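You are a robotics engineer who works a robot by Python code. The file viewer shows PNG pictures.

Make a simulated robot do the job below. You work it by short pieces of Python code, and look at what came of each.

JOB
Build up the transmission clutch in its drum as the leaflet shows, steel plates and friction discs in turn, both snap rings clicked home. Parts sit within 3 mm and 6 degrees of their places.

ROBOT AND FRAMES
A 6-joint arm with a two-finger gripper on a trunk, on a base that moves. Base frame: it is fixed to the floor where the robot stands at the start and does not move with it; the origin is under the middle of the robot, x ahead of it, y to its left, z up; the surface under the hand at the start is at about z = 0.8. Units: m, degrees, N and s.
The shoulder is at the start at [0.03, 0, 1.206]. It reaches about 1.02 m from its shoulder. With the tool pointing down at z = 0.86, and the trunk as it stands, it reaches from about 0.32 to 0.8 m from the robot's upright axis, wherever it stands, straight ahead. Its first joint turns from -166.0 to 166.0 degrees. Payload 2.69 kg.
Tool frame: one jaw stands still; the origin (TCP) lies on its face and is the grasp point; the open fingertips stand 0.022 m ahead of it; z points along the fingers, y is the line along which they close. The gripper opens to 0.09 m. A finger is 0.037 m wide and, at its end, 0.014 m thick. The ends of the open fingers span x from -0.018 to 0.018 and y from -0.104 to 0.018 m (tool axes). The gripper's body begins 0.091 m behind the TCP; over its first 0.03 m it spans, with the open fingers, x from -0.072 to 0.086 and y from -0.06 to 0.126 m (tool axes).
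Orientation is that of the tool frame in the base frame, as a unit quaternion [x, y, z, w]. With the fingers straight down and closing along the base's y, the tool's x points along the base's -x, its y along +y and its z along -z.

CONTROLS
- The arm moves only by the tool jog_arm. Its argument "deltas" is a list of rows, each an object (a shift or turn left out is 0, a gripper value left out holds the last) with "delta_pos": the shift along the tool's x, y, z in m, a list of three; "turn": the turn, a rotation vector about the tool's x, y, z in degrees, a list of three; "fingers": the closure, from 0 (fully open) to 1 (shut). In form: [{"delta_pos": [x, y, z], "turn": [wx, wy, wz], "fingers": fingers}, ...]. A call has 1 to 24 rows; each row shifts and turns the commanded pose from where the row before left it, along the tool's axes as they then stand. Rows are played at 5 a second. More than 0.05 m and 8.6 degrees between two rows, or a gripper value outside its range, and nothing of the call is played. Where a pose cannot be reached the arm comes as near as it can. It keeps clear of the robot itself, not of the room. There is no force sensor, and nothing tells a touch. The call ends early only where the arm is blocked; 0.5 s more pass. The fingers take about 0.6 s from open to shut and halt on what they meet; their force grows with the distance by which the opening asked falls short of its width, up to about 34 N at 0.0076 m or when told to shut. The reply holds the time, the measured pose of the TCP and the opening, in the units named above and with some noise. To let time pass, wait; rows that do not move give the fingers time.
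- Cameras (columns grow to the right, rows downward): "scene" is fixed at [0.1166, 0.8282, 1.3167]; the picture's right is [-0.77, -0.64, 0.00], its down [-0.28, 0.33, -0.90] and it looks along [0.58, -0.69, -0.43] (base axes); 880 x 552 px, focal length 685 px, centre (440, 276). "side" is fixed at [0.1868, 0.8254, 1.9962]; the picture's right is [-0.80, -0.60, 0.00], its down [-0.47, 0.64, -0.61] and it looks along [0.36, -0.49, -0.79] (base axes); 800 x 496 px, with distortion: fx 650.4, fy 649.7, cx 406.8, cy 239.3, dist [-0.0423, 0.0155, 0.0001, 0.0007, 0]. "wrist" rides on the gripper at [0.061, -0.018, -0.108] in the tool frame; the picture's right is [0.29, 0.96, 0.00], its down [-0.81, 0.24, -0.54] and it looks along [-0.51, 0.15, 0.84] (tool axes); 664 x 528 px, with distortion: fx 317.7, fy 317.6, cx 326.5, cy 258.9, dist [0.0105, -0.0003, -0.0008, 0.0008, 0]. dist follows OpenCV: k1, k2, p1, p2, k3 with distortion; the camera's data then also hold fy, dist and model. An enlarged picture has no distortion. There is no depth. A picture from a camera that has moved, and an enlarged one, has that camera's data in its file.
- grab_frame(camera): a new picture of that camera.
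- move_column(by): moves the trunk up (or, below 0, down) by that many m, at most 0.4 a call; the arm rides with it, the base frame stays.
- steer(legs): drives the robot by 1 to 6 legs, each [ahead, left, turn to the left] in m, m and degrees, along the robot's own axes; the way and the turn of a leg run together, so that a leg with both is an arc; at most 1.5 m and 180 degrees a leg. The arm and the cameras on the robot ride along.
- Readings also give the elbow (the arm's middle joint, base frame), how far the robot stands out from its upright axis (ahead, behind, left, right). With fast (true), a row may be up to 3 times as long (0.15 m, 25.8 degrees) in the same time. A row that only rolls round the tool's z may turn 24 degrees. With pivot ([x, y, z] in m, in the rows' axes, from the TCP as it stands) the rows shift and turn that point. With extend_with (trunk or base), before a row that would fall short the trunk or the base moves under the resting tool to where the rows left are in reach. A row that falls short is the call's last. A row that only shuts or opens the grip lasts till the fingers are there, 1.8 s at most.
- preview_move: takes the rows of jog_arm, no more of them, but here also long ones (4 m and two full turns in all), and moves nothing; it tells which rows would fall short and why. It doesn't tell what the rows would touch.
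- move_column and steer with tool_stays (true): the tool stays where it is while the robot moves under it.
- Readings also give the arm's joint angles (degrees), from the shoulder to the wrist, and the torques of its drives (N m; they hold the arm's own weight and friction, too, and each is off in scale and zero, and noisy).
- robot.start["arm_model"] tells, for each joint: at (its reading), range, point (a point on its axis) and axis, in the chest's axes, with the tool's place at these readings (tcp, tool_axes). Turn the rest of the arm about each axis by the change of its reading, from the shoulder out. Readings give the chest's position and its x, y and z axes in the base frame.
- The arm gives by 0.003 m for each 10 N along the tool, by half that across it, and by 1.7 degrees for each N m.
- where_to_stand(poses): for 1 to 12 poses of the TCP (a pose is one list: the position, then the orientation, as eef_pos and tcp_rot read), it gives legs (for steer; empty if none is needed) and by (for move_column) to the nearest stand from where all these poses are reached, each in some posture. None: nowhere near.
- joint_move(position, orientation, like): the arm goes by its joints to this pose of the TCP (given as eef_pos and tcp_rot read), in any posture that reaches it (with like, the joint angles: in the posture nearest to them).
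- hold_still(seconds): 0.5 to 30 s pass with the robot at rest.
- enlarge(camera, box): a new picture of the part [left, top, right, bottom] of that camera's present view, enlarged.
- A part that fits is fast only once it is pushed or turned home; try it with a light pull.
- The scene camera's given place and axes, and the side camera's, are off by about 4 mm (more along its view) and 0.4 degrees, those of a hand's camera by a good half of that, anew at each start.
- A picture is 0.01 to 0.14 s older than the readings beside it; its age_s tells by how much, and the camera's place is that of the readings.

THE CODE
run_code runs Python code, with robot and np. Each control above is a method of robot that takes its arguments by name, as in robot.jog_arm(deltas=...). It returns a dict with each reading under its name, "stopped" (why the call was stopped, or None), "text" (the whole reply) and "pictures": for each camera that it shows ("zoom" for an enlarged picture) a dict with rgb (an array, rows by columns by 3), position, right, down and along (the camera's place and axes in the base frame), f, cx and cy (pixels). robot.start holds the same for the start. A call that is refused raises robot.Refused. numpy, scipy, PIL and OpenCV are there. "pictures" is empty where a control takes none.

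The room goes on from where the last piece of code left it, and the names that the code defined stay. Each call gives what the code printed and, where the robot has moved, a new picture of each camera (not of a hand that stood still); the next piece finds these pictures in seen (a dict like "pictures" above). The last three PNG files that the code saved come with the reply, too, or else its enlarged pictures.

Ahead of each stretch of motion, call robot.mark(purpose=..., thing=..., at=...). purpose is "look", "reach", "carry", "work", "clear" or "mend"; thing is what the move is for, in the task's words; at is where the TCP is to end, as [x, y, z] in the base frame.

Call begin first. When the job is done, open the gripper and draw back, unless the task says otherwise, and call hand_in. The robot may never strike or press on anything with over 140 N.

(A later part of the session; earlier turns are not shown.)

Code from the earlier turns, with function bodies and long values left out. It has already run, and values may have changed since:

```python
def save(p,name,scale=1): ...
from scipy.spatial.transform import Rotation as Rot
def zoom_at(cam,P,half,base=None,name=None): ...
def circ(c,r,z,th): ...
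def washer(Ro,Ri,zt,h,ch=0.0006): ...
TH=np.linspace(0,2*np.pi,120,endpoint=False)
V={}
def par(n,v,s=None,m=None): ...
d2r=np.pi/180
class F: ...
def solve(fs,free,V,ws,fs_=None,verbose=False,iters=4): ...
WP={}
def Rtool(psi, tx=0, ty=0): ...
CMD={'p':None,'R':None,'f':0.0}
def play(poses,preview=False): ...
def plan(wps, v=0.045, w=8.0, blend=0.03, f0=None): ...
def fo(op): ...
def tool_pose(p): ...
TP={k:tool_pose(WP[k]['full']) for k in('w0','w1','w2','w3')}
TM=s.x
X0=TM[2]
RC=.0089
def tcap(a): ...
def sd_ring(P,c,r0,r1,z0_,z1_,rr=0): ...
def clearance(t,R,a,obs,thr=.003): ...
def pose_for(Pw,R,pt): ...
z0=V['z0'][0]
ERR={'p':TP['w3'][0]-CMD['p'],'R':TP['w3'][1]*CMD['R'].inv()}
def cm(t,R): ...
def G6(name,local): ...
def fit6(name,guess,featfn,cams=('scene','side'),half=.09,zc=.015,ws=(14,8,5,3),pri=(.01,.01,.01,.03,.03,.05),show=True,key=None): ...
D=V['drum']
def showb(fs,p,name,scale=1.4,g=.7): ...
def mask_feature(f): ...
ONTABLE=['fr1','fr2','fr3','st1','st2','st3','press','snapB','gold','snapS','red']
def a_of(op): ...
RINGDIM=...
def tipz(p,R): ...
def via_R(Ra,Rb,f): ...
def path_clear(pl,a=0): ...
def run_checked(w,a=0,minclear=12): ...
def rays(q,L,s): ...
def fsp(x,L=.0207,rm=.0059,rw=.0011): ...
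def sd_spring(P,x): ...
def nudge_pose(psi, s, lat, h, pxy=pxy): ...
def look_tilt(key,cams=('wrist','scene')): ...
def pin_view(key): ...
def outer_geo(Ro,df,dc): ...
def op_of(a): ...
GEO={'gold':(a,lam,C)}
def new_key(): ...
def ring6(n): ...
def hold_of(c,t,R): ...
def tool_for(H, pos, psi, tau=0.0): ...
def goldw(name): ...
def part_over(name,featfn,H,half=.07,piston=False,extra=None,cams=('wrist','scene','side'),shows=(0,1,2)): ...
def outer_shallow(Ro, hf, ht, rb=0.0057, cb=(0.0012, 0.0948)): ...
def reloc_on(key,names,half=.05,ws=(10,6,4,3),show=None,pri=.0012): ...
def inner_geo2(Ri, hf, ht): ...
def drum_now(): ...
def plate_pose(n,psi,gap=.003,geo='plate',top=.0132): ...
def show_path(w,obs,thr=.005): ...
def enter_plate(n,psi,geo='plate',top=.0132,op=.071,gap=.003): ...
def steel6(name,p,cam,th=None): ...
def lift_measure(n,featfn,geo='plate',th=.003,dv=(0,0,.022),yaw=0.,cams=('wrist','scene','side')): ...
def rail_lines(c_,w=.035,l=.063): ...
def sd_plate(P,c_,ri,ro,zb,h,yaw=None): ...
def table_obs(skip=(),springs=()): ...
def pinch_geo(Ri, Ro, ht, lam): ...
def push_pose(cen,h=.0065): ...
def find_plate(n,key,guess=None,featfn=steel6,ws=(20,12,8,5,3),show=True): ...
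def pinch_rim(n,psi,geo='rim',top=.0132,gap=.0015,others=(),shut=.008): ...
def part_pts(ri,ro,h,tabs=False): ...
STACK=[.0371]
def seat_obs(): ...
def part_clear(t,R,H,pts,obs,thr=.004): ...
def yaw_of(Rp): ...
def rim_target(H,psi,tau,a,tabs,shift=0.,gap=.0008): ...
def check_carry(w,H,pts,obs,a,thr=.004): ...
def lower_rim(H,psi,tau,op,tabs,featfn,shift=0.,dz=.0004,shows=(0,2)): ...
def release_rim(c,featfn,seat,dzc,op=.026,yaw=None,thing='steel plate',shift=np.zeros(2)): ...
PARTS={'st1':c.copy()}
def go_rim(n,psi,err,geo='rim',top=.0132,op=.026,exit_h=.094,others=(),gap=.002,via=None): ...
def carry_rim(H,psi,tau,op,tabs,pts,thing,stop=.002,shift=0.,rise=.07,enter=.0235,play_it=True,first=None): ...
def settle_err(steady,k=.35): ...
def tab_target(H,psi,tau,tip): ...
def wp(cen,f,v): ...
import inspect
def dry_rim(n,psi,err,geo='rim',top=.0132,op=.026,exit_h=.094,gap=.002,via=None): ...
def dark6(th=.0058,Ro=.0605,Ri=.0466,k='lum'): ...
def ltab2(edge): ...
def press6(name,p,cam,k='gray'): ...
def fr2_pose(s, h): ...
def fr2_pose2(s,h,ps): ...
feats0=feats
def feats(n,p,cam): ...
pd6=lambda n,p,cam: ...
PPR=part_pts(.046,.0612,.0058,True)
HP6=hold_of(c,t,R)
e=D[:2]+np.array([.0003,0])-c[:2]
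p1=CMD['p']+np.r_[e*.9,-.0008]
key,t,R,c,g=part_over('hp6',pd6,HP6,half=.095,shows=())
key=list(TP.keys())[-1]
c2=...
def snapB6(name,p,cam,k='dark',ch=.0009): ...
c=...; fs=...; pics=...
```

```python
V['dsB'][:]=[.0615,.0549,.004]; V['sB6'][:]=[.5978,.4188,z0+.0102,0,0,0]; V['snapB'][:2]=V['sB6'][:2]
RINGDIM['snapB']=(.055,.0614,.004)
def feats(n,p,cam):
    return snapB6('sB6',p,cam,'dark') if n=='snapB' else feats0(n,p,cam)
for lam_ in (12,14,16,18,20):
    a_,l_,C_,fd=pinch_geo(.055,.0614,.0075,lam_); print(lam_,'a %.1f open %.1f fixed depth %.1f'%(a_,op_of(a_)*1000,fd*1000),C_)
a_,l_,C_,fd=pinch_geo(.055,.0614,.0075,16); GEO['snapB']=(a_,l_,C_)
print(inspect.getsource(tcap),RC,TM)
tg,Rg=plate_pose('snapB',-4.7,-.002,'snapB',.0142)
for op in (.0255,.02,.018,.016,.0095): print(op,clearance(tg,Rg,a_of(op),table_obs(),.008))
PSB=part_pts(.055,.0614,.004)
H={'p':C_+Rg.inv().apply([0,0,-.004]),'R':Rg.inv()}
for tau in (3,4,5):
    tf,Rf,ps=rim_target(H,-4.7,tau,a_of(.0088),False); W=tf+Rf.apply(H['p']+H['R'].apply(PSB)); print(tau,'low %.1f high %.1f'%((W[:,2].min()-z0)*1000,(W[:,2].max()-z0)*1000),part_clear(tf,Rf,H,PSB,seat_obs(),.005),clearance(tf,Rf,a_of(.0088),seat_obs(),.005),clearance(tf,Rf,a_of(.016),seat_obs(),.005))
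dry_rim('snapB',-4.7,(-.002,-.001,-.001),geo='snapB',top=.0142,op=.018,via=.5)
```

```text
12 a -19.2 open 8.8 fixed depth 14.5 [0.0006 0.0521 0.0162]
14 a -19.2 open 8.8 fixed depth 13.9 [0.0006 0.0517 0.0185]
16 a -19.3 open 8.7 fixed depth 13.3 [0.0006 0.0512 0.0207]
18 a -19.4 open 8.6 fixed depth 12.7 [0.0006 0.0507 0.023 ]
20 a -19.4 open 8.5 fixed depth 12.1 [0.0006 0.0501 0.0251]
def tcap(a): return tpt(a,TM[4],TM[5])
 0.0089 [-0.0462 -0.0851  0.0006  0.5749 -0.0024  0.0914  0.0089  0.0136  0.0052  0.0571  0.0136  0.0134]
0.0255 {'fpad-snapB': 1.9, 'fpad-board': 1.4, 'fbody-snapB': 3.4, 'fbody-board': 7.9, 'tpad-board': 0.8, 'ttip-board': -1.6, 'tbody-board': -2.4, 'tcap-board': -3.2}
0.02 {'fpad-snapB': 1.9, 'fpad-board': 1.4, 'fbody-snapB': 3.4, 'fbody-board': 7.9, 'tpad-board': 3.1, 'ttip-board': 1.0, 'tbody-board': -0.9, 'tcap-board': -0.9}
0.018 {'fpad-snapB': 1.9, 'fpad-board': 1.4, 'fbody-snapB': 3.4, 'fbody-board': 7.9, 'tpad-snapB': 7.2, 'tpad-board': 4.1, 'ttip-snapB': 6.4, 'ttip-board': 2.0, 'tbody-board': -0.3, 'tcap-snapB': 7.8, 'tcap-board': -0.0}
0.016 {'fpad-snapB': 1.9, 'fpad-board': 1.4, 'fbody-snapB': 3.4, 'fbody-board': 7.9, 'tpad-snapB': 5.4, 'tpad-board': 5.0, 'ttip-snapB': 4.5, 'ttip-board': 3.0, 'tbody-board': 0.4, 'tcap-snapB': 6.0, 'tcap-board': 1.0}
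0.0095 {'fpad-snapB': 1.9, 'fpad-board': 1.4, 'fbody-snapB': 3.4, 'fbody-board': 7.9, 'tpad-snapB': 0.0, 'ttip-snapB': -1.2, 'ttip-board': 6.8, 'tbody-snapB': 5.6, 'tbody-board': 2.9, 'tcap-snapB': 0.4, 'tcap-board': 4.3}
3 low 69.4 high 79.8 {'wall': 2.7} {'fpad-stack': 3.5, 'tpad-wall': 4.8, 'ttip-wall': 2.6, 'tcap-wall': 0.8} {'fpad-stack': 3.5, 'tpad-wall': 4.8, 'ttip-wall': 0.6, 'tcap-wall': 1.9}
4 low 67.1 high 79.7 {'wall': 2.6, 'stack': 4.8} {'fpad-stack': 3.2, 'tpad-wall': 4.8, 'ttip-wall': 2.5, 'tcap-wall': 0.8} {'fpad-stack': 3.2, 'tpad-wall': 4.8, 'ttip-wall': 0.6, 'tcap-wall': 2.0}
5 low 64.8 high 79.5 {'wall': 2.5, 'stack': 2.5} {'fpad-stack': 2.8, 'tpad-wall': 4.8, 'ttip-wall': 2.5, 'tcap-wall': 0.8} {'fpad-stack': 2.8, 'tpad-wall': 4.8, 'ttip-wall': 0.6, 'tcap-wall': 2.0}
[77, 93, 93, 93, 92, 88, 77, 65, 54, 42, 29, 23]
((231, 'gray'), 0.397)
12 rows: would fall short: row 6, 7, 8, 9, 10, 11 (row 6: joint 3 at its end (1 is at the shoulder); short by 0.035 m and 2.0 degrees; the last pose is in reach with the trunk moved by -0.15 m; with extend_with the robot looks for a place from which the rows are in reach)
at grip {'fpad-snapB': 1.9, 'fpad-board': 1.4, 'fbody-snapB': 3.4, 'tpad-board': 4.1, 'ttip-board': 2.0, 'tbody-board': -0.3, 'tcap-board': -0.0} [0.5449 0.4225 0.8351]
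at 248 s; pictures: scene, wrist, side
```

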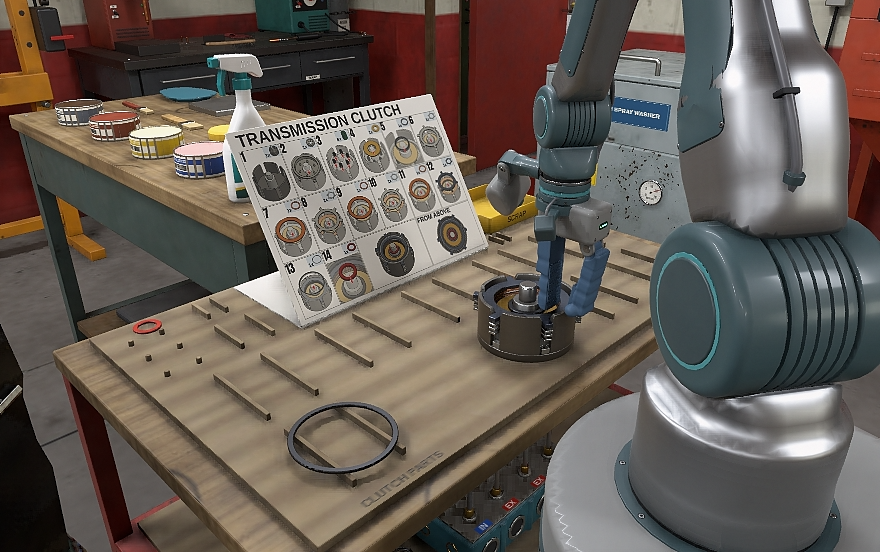

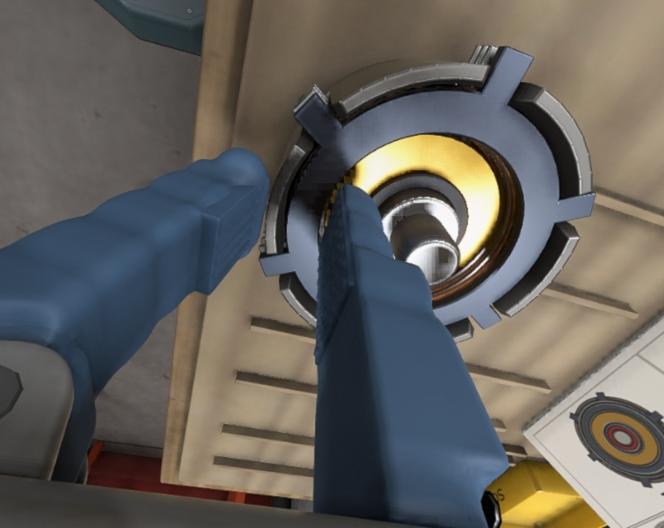

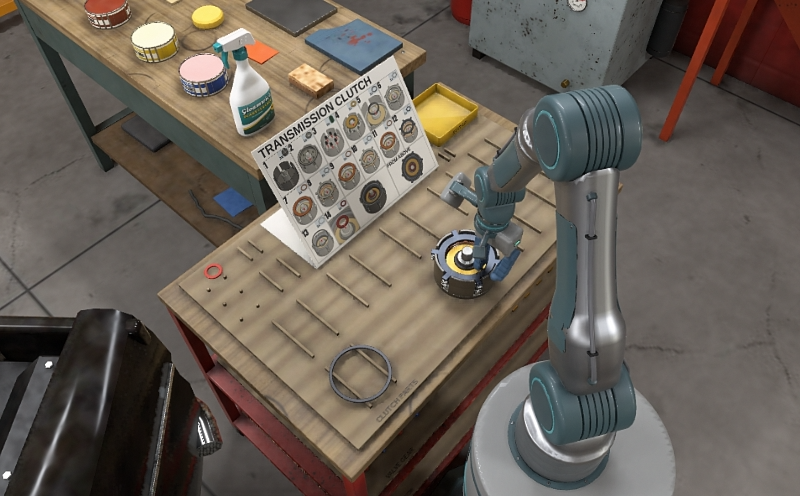

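```python
a_,l_,C_,fd=pinch_geo(.055,.0614,.008,17); GEO['snapB']=(a_,l_,C_); print(a_,op_of(a_),fd,C_)
for ps in (65,70,75,80,85.3,95):
    tg,Rg=plate_pose('snapB',ps,-.0015,'snapB',.0142); print(ps,clearance(tg,Rg,a_of(.0135),table_obs(),.005))
dry_rim('snapB',80,(-.002,-.001,-.001),geo='snapB',top=.0142,op=.0135,via=.55)
```

```text
-19.227752110222106 0.008805527529525561 0.013421752357629223 [0.0006 0.051  0.0214]
65 {'fpad-snapB': 1.4, 'fpad-snapBrail': -2.7, 'fpad-board': 1.2, 'fbody-snapB': 2.9, 'fbody-snapBrail': -1.9, 'tpad-snapB': 3.6, 'ttip-snapB': 2.6, 'ttip-board': 3.8, 'tbody-board': 0.4, 'tcap-snapB': 4.2, 'tcap-board': 1.5}
70 {'fpad-snapB': 1.4, 'fpad-snapBrail': -2.7, 'fpad-board': 1.2, 'fbody-snapB': 2.9, 'fbody-snapBrail': -1.3, 'tpad-snapB': 3.6, 'ttip-snapB': 2.6, 'ttip-board': 3.8, 'tbody-board': 0.4, 'tcap-snapB': 4.2, 'tcap-board': 1.5}
75 {'fpad-snapB': 1.4, 'fpad-snapBrail': -2.7, 'fpad-board': 1.2, 'fbody-snapB': 2.9, 'fbody-snapBrail': -0.7, 'tpad-snapB': 3.6, 'ttip-snapB': 2.6, 'ttip-board': 3.8, 'tbody-board': 0.4, 'tcap-snapB': 4.2, 'tcap-board': 1.5}
80 {'fpad-snapB': 1.4, 'fpad-snapBrail': -2.7, 'fpad-board': 1.2, 'fbody-snapB': 2.9, 'fbody-snapBrail': -0.1, 'tpad-snapB': 3.6, 'ttip-snapB': 2.6, 'ttip-board': 3.8, 'tbody-board': 0.4, 'tcap-snapB': 4.2, 'tcap-board': 1.5}
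85.3 {'fpad-snapB': 1.4, 'fpad-snapBrail': -2.0, 'fpad-board': 1.2, 'fbody-snapB': 2.9, 'fbody-snapBrail': 0.5, 'tpad-snapB': 3.6, 'ttip-snapB': 2.6, 'ttip-board': 3.8, 'tbody-board': 0.4, 'tcap-snapB': 4.2, 'tcap-board': 1.5}
95 {'fpad-snapB': 1.4, 'fpad-snapBrail': -2.7, 'fpad-board': 1.2, 'fbody-snapB': 2.9, 'fbody-snapBrail': -0.7, 'tpad-snapB': 3.6, 'ttip-snapB': 2.6, 'ttip-board': 3.8, 'tbody-board': 0.4, 'tcap-snapB': 4.2, 'tcap-board': 1.5}
[79, 94, 94, 93, 93, 93, 93, 93, 92, 91, 78, 62, 46, 31, 23]
((226, 'gray'), 0.398)
15 rows: every row is in reach
at grip {'fpad-snapB': 1.9, 'fpad-snapBrail': -2.7, 'fpad-board': 1.4, 'fbody-snapB': 3.4, 'fbody-snapBrail': 0.1, 'tpad-snapB': 3.1, 'ttip-snapB': 2.1, 'ttip-board': 3.9, 'tbody-board': 0.5, 'tcap-snapB': 3.7, 'tcap-board': 1.6} [0.5892 0.3664 0.8349]
at 248 s; pictures: scene, wrist, side
```

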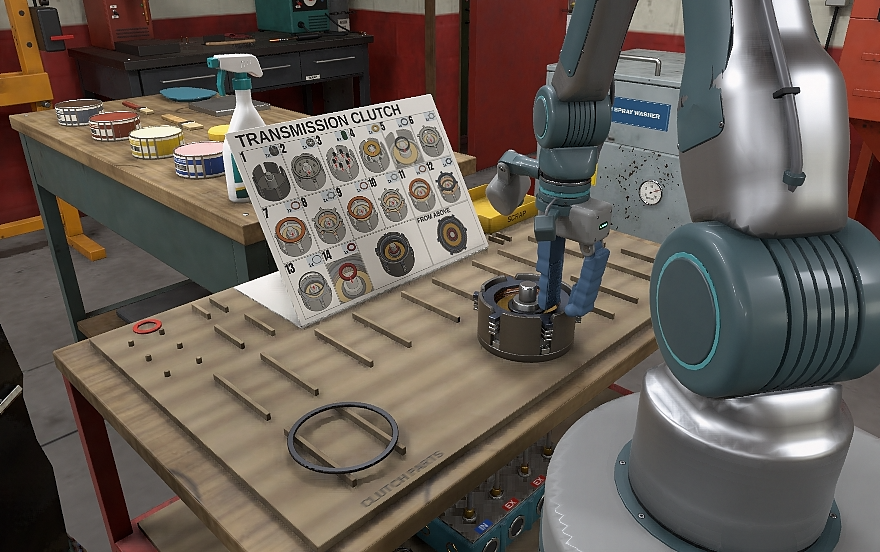

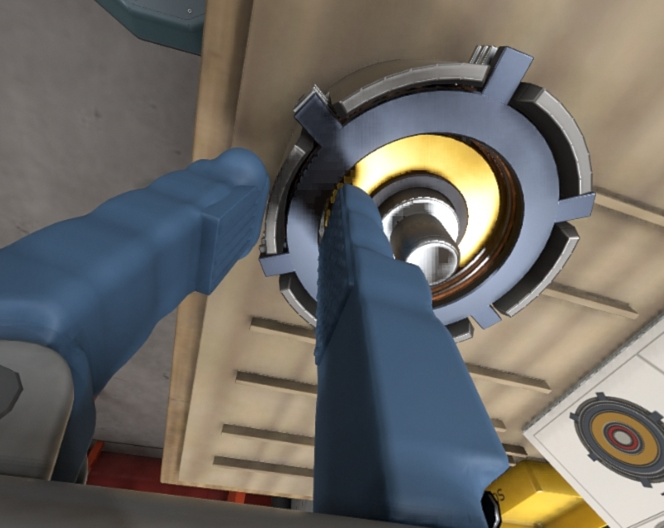

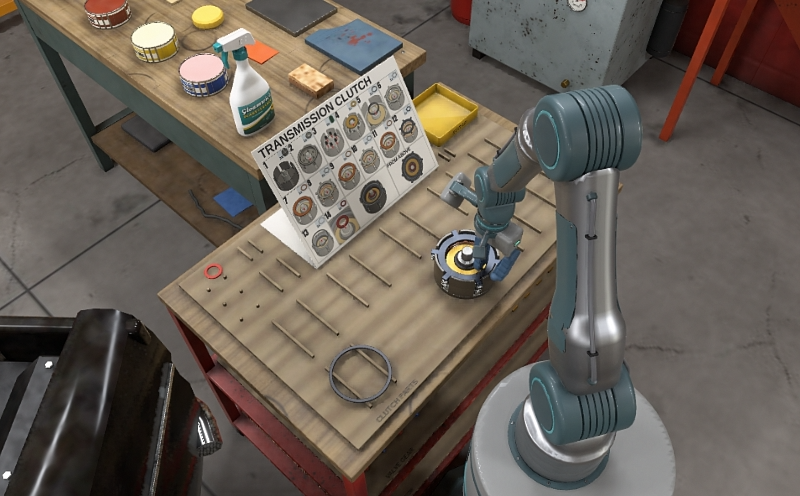

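```python
psi=85.3; ey=np.array([np.cos(psi*d2r),np.sin(psi*d2r),0]); lamB=17*d2r; cB=V['sB6'][:2].copy(); CB=GEO['snapB'][2]; RB=Rtool(psi,-17)
def sB_pose(s,h):
    tt=pose_for(np.r_[cB-ey[:2]*s/1000,z0+.0142],RB,CB); dz=h/1000-((tt+RB.apply([X0,.0014,.0203]))[2]-z0)
    return tt-ey*dz*np.tan(lamB)+[0,0,dz],RB
obs={**seat_obs(),**table_obs(skip=('snapB',))}
for s_,h_ in [(-3,19),(-2,12.5),(-1,9.8),(2,9.6),(5.5,9.5),(8,9.3),(8.2,6),(8.2,3),(8.2,.9)]:
    p_,_=sB_pose(s_,h_); ob2=dict(obs); ob2['ring']=lambda P:sd_ring(P,cB-ey[:2]*max(s_,0)/1000,.055,.0614,z0+.0102,z0+.0142); print(s_,h_,clearance(p_,RB,a_of(.013),ob2,.004))
Ra=CMD['R']; p0=CMD['p'].copy(); ERR['p']=np.array([-.002,-.001,-.001]); ERR['R']=Rot.from_rotvec(np.array([0,.15,.1])*d2r)
ph,Rh=cm(*sB_pose(-4,21)); up=.095-tipz(p0,Ra); dv=(ph-p0)*[1,1,0]
w=[(p0+[0,0,up],via_R(Ra,Rh,.05),None,.028),(p0+dv*.42+[0,0,up-.002],via_R(Ra,Rh,.4),fo(.013)),(ph+[0,0,.016],via_R(Ra,Rh,.95),None,.04),(ph,Rh,None,.015)]
show_path(w,{**seat_obs(),**table_obs()},.008); pl=plan(w); print(path_clear(pl,-7)); out=play(pl,True)
okk=all(not clearance(p_+ERR['p'],R_,a_of(.026 if f_ is None else (1-f_)*.0903),{**seat_obs(),**table_obs()},.004) for p_,R_,f_ in pl); print(okk)
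if okk and 'every row' in out:
    robot.mark(purpose='reach',thing='big snap ring',at=[float(v) for v in sB_pose(8.2,.9)[0]])
    r=run_checked(w,-7)
    key=new_key(); t,R=reloc_on(key,['snapB'],half=.1,ws=(24,14,8,5,3),show='z1.png'); print('vs hover',((t-sB_pose(-4,21)[0])*1000).round(1),(R*RB.inv()).as_rotvec()/d2r)
    save(zoom_at('scene',np.r_[cB-ey[:2]*.05,z0+.02],.06),'z2.png',1.2)
```

```text
-3 19 {}
-2 12.5 {'fpad-ring': 1.8}
-1 9.8 {'fpad-snapBrail': 3.1, 'fpad-ring': 0.9, 'fbody-ring': 2.8}
2 9.6 {'fpad-ring': 0.2, 'fbody-ring': 2.2}
5.5 9.5 {'fpad-ring': 0.1, 'fbody-ring': 2.1}
8 9.3 {'fpad-ring': 0.0, 'fbody-ring': 1.9}
8.2 6 {'fpad-ring': 0.1, 'fbody-ring': 1.5}
8.2 3 {'fpad-board': 3.0, 'fpad-ring': 0.2, 'fbody-ring': 1.6, 'tbody-board': 2.3, 'tcap-board': 3.5}
8.2 0.9 {'fpad-board': 0.9, 'fpad-ring': 0.1, 'fbody-snapBrail': 3.4, 'fbody-ring': 1.6, 'ttip-board': 3.8, 'ttip-ring': 3.6, 'tbody-board': 0.2, 'tcap-board': 1.4}
   23.6 13.0 {'fpad-snapB': 7.0}
[77, 94, 95, 94, 94, 92, 84, 76, 67, 59, 51, 42, 30, 24]
((220, 'gray'), 0.397)
14 rows: every row is in reach
True
leaflet ((220, 'gray'), 0.397)
14 rows: every row is in reach
t=251.1 stop None [0.5917, 0.361, 0.8538] [0.044, 0.988, 0.149, 0.006] open 0.0133 base [0.1838, 0.3448, -0.1] chest [0.1884, 0.342, 1.0852]
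   err mm [-4.  -1.8 -1.7] deg [ 0.16  0.21 -0.29] q [7.7, 27.3, 0.0, 135.2, 44.4, 24.8, -44.6] tau [2.47, -19.41, 0.02, -3.53, 0.11, 0.25, -0.13]
w103 corr [-0.31 -0.58 -0.05] [('so', 74, 0.2), ('si', 78, 0.3)]
minus cmd [-1.8124 -1.5318 -1.0768]
vs hover [ 0.2 -0.5 -0.1] [ 0.1092  0.2219 -0.3303]
at 251 s; pictures: scene, wrist, side, z1.png, z2.png
```

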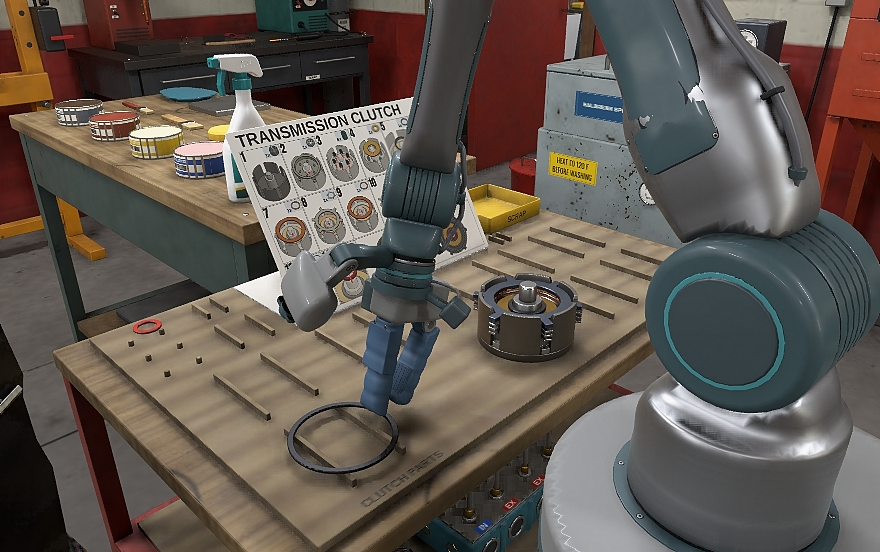

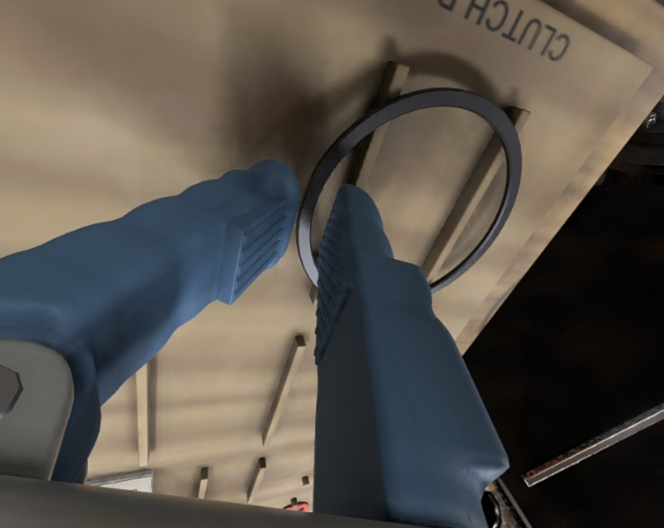

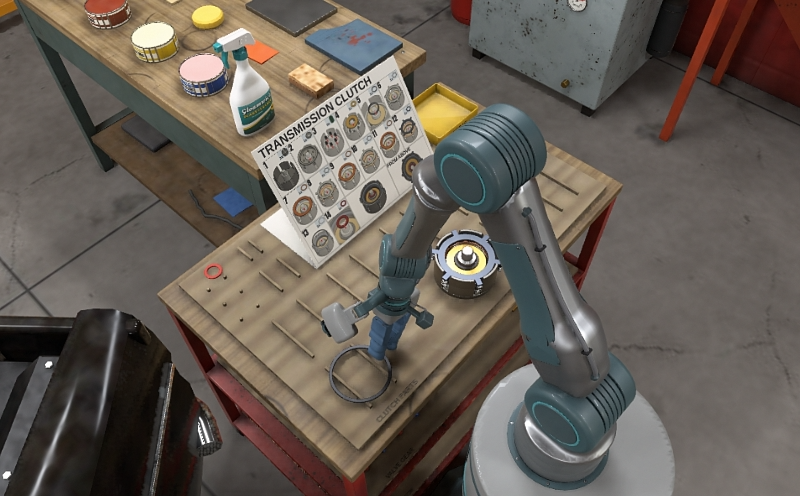

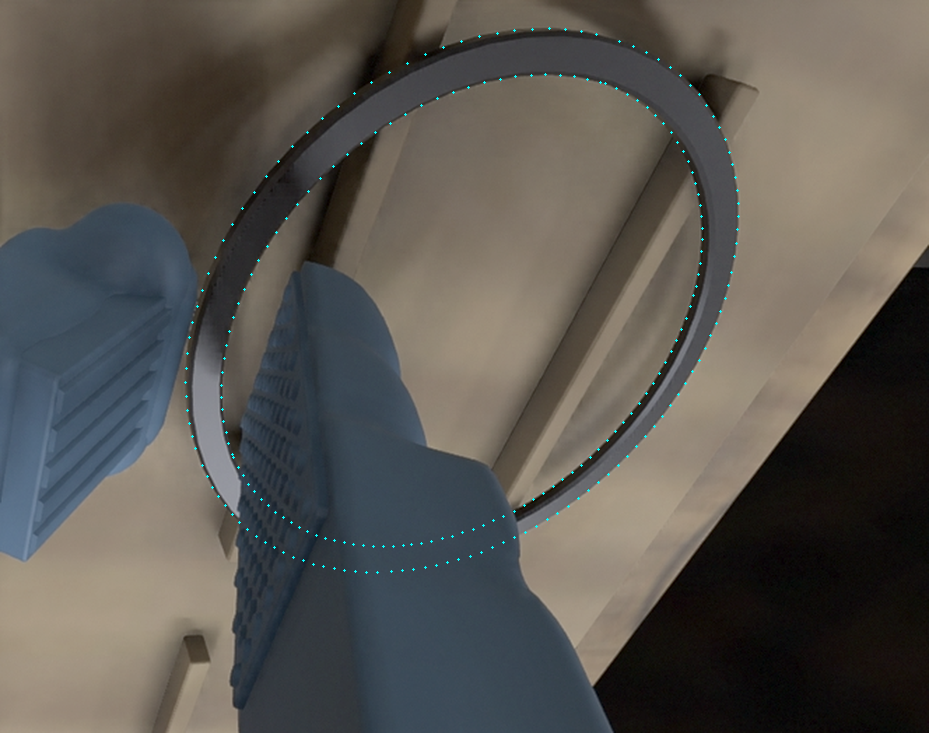

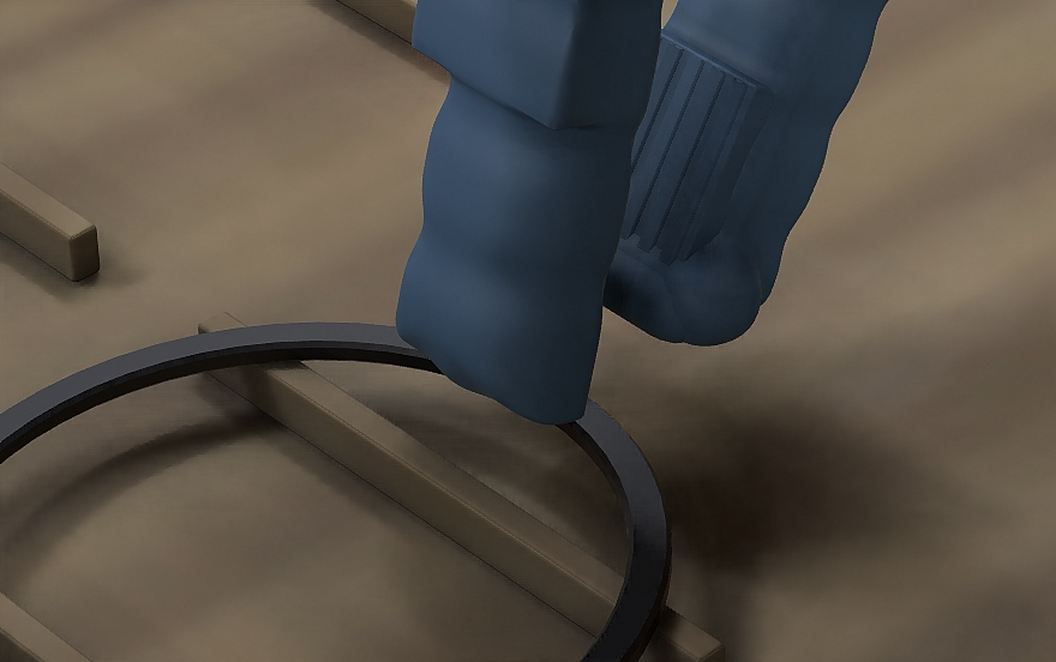

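```python
ERR['p']=np.array([-.0018,-.0012,-.0008])
seq=[(-3.5,18),(-2.8,12.5),(-1.5,9.6),(2,9.4),(6,9.4),(8.2,9),(8,5),(8,1.9),(8,1.2)]
poses=[cm(*sB_pose(s_,h_))+(None,) for s_,h_ in seq]
if 'every row' in play(poses,True):
    r=play(poses)
    key=new_key(); t,R=tool_pose(WP[key]['full']); TP[key]=(t,R)
    c,fs,pics=fit6('sB6',np.r_[cB-ey[:2]*.0075,z0+.0102,0,0,0],snapB6,cams=('scene','side'),half=.085,zc=0,ws=(20,12,8,5,3),show=False,pri=(.01,.01,.002,.03,.03,.001))
    print('moved',(c[:2]-cB)*1000); showb(fs,pics[0],'z2.png',1.2); V['snapB'][:2]=c[:2]
    t,R=reloc_on(key,['snapB'],half=.1,ws=(12,8,5,3),show='z1.png'); e=R.inv().apply(np.r_[c[:2],z0+.0142]-t)-CB; print('part vs grip pose mm',(e*1000).round(1),'tip h',((t+R.apply([X0,.0014,.0203]))[2]-z0)*1000,(R*RB.inv()).as_rotvec()/d2r,clearance(t,R,a_of(r['opening']),table_obs(),.004))
```

```text
9 rows: every row is in reach
t=253.7 stop None [0.5928, 0.3545, 0.8346] [0.039, 0.988, 0.146, 0.007] open 0.0133 base [0.1838, 0.3448, -0.1] chest [0.1884, 0.3421, 1.0852]
   err mm [-2.3 -2.5 -0.9] deg [-0.08  0.25 -0.07] q [8.4, 30.4, 0.0, 135.1, 48.5, 22.6, -50.4] tau [2.13, -19.64, 0.1, -3.35, 0.08, 0.24, -0.1]
sB6 pos [0.5972 0.4112 0.8243] h 9.8 tilt/yaw [ 0.04 -0.02  0.  ] sig [0.19 0.17 0.23] [('so', 101, 0.3), ('si', 75, 0.6), ('so', 109, 0.4), ('si', 104, 0.4)]
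moved [-0.5909 -7.6492]
w104 corr [-0.04 -0.79 -0.36] [('so', 78, 0.2), ('si', 59, 0.2)]
minus cmd [-1.1978 -1.2968 -1.4089]
part vs grip pose mm [ 0.5  0.6 -0.2] tip h 0.5601908923512644 [-0.2434 -0.0873  0.0852] {'fpad-snapB': -0.4, 'fpad-board': 0.5, 'fbody-snapB': 0.9, 'fbody-snapBrail': 3.2, 'ttip-board': 3.3, 'tbody-board': -0.1, 'tcap-board': 1.0}
at 254 s; pictures: scene, wrist, side, z2.png, z1.png
```

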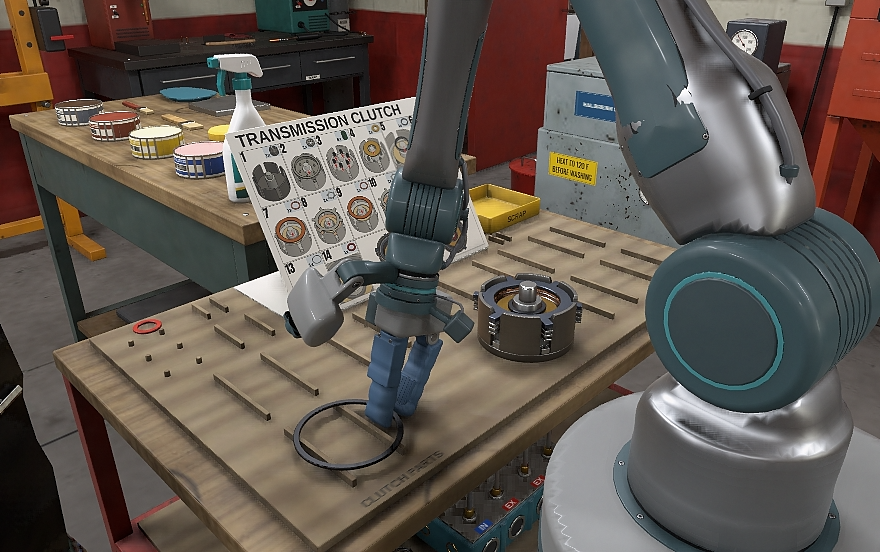

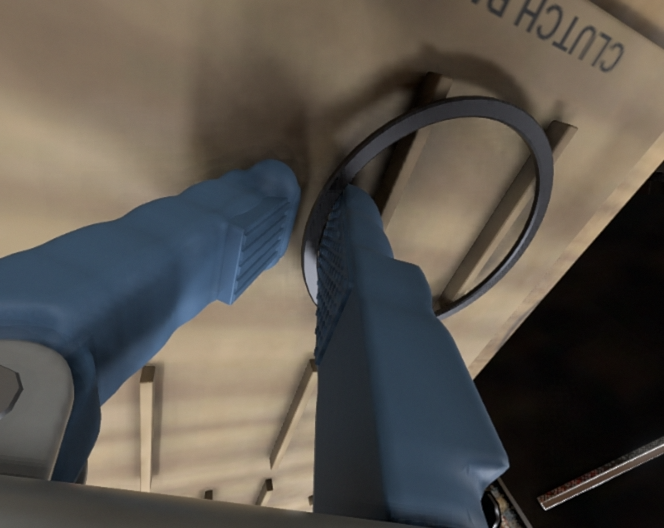

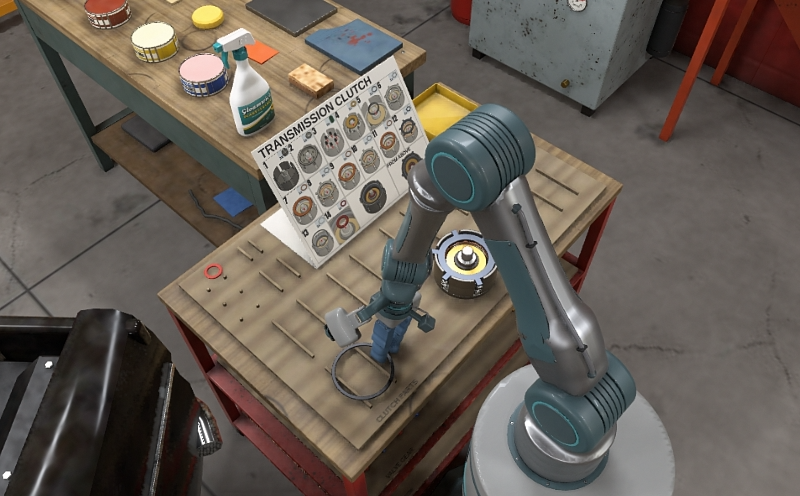

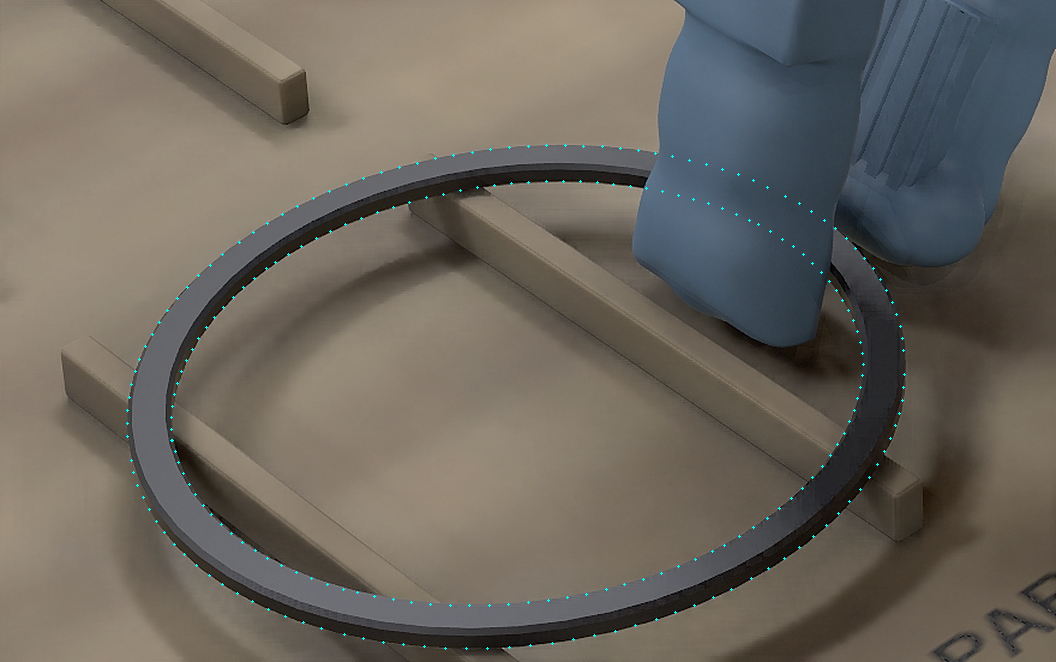

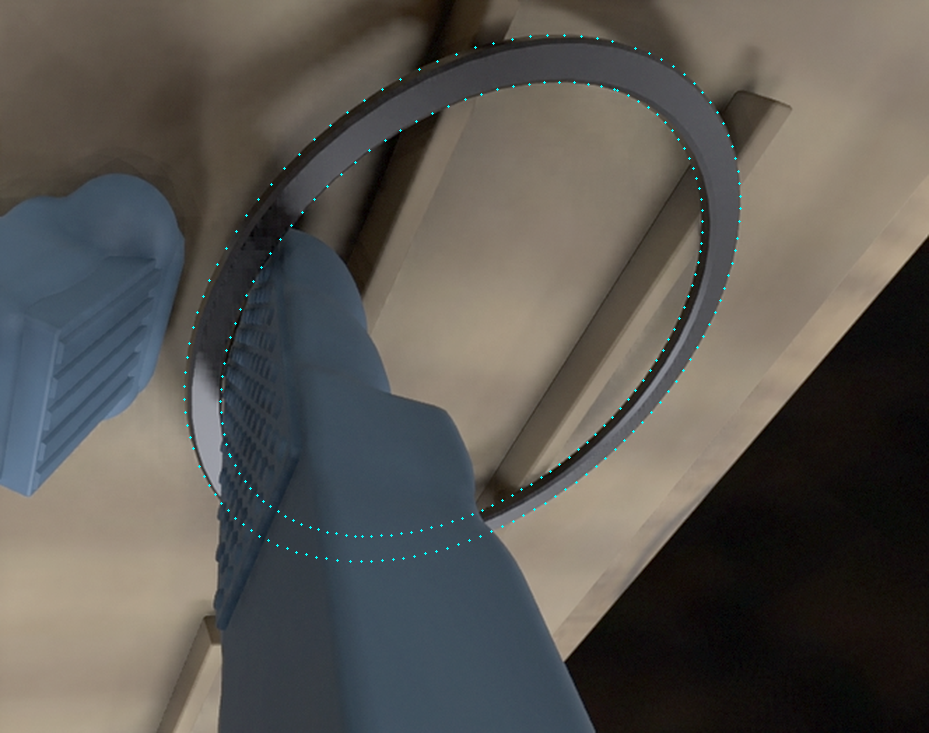

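```python
r=play([(CMD['p'],CMD['R'],1.0)])
key=new_key(); t,R=tool_pose(WP[key]['full']); TP[key]=(t,R)
c,fs,pics=fit6('sB6',V['sB6'].copy(),snapB6,cams=('scene','side'),half=.085,zc=0,ws=(20,12,8,5,3),show=False,pri=(.01,.01,.004,.1,.1,.001)); showb(fs,pics[0],'z2.png',1.2)
c,fs,pics=fit6('hp6',c,snapB6,cams=('wrist',),half=.085,zc=0,key=key,ws=(20,12,8,5,3),show=False,pri=(.01,.01,.004,.1,.1,.001)); showb(fs,pics[0],'z1.png',1.2)
print('in tool',hold_of(c,t,R)['p']*1000)
```

```text
t=254.5 stop None [0.5926, 0.3546, 0.8348] [0.039, 0.988, 0.147, 0.006] open 0.0067 base [0.1838, 0.3448, -0.1] chest [0.1884, 0.342, 1.0852]
   err mm [-2.5 -2.4 -0.7] deg [ 0.03  0.36 -0.05] q [8.5, 30.4, 0.0, 135.1, 48.5, 22.8, -50.4] tau [1.55, -19.09, 0.03, -3.36, 0.14, 0.41, -0.13]
sB6 pos [0.5971 0.4115 0.8245] h 10.0 tilt/yaw [-0.35  0.    0.  ] sig [0.19 0.18 0.24] [('so', 99, 0.4), ('si', 71, 0.5), ('so', 107, 0.3), ('si', 99, 0.5)]
hp6 pos [0.5967 0.4113 0.8246] h 10.1 tilt/yaw [-0.1  -0.03  0.  ] sig [0.16 0.34 0.44] [('so', 57, 0.2), ('si', 60, 0.2)]
in tool [ 0.9273 50.8619 25.8762]
at 255 s; pictures: scene, wrist, side, z2.png, z1.png
```

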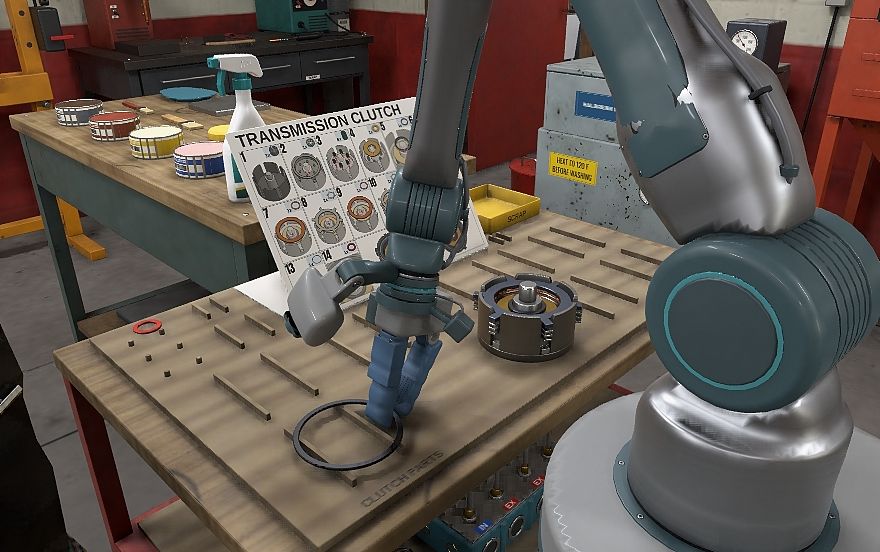

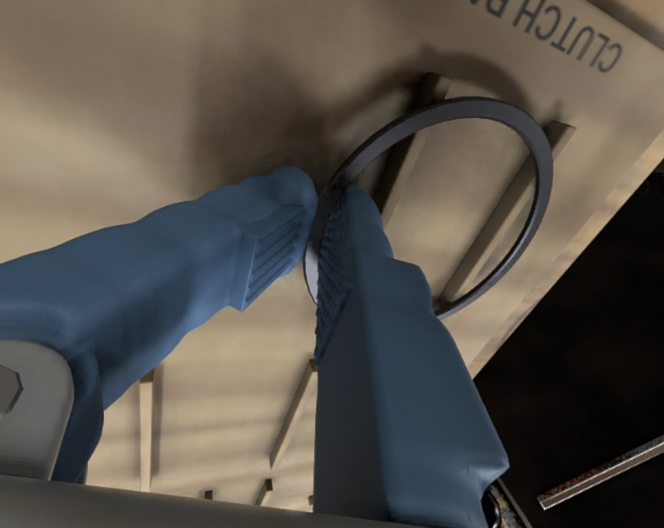

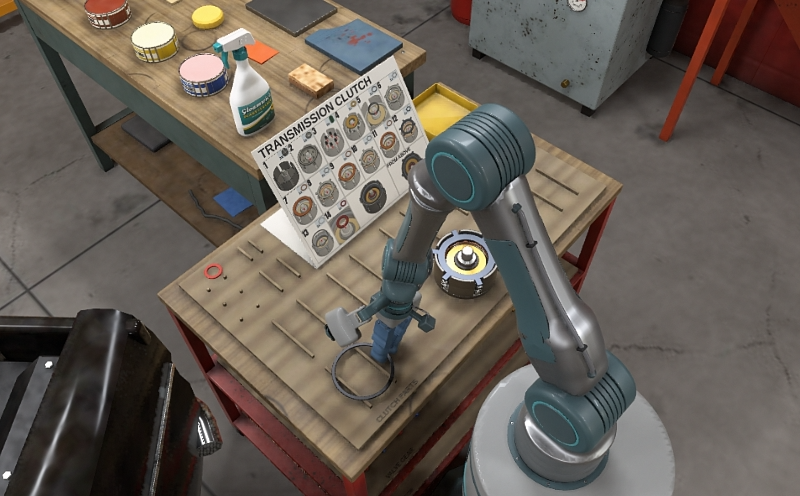

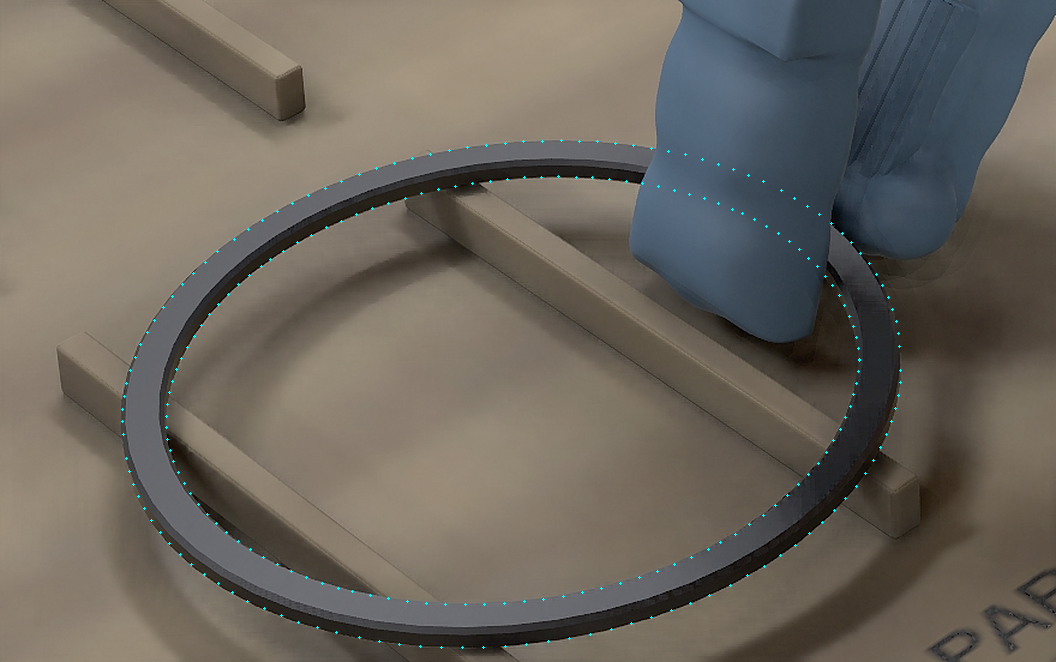

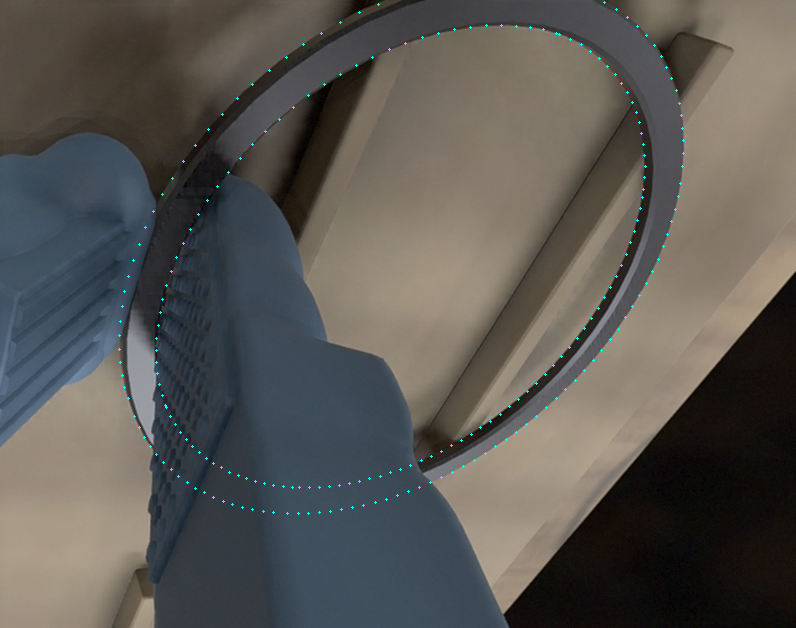

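```python
robot.mark(purpose='carry',thing='big snap ring',at=[float(v) for v in np.r_[D[:2],z0+.075]])
p1=CMD['p'].copy(); dv=np.array([0,-.003,.014]); r=play([(p1+[0,0,.003],CMD['R'],None),(p1+dv*[.5,.5,.6],CMD['R'],None),(p1+dv,CMD['R'],None)])
ONTABLE.remove('snapB'); key=new_key(); t,R=tool_pose(WP[key]['full']); TP[key]=(t,R)
c,fs,pics=fit6('sB6',V['sB6']+np.r_[dv,0,0,0],snapB6,cams=('scene','side'),half=.085,zc=0,ws=(30,20,12,8,5,3),show=False,pri=(.01,.01,.01,.1,.1,.001)); showb(fs,pics[0],'z2.png',1.2)
c,fs,pics=fit6('hp6',c,snapB6,cams=('wrist',),half=.095,zc=0,key=key,ws=(20,12,8,5,3),show=False,pri=(.01,.01,.004,.1,.1,.001)); showb(fs,pics[0],'z1.png',1.2)
HP6=hold_of(c,t,R); print('in tool',HP6['p']*1000)
for tau in (3,4,5,6):
    tf,Rf,ps=rim_target(HP6,55.3,tau,a_of(.0067),False); W=tf+Rf.apply(HP6['p']+HP6['R'].apply(PSB)); print(tau,'low %.1f high %.1f'%((W[:,2].min()-z0)*1000,(W[:,2].max()-z0)*1000),part_clear(tf,Rf,HP6,PSB,seat_obs(),.005),clearance(tf,Rf,a_of(.0067),seat_obs(),.005),clearance(tf,Rf,a_of(.013),seat_obs(),.005))
```

```text
t=255.5 stop None [0.5913, 0.353, 0.8473] [0.04, 0.988, 0.146, 0.006] open 0.0066 base [0.1838, 0.3449, -0.1] chest [0.1883, 0.342, 1.0852]
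   err mm [-3.8 -1.  -2.2] deg [-0.08  0.38 -0.17] q [8.9, 28.1, 0.0, 135.2, 44.6, 24.2, -46.6] tau [1.85, -18.93, -0.15, -3.65, -0.05, 0.41, -0.1]
sB6 pos [0.5964 0.4083 0.831 ] h 16.5 tilt/yaw [-7.64  0.59  0.  ] sig [0.19 0.17 0.27] [('so', 82, 0.5), ('si', 73, 0.5), ('so', 106, 0.3), ('si', 90, 0.5)]
hp6 pos [0.5966 0.4084 0.8312] h 16.7 tilt/yaw [-7.99  0.56  0.  ] sig [0.15 0.38 0.53] [('so', 71, 0.2), ('si', 59, 0.2)]
in tool [ 0.991  47.9578 33.0085]
3 low 70.4 high 80.8 {'wall': 2.7} {'tpad-wall': 4.8, 'ttip-wall': 3.4, 'tcap-wall': 0.7} {'tpad-wall': 4.2, 'ttip-wall': -0.3, 'tcap-wall': 0.2}
4 low 68.1 high 80.7 {'wall': 2.6} {'tpad-wall': 4.8, 'ttip-wall': 3.4, 'tcap-wall': 0.7} {'tpad-wall': 4.2, 'ttip-wall': -0.2, 'tcap-wall': 0.3}
5 low 65.8 high 80.5 {'wall': 2.5, 'stack': 3.5} {'tpad-wall': 4.8, 'ttip-wall': 3.4, 'tcap-wall': 0.7} {'tpad-wall': 4.2, 'ttip-wall': -0.2, 'tcap-wall': 0.3}
6 low 63.6 high 80.4 {'wall': 2.5, 'stack': 1.3} {'fpad-stack': 4.8, 'tpad-wall': 4.8, 'ttip-wall': 3.3, 'tcap-wall': 0.7} {'fpad-stack': 4.8, 'tpad-wall': 4.2, 'ttip-wall': -0.2, 'tcap-wall': 0.3}
at 256 s; pictures: scene, wrist, side, z2.png, z1.png
```

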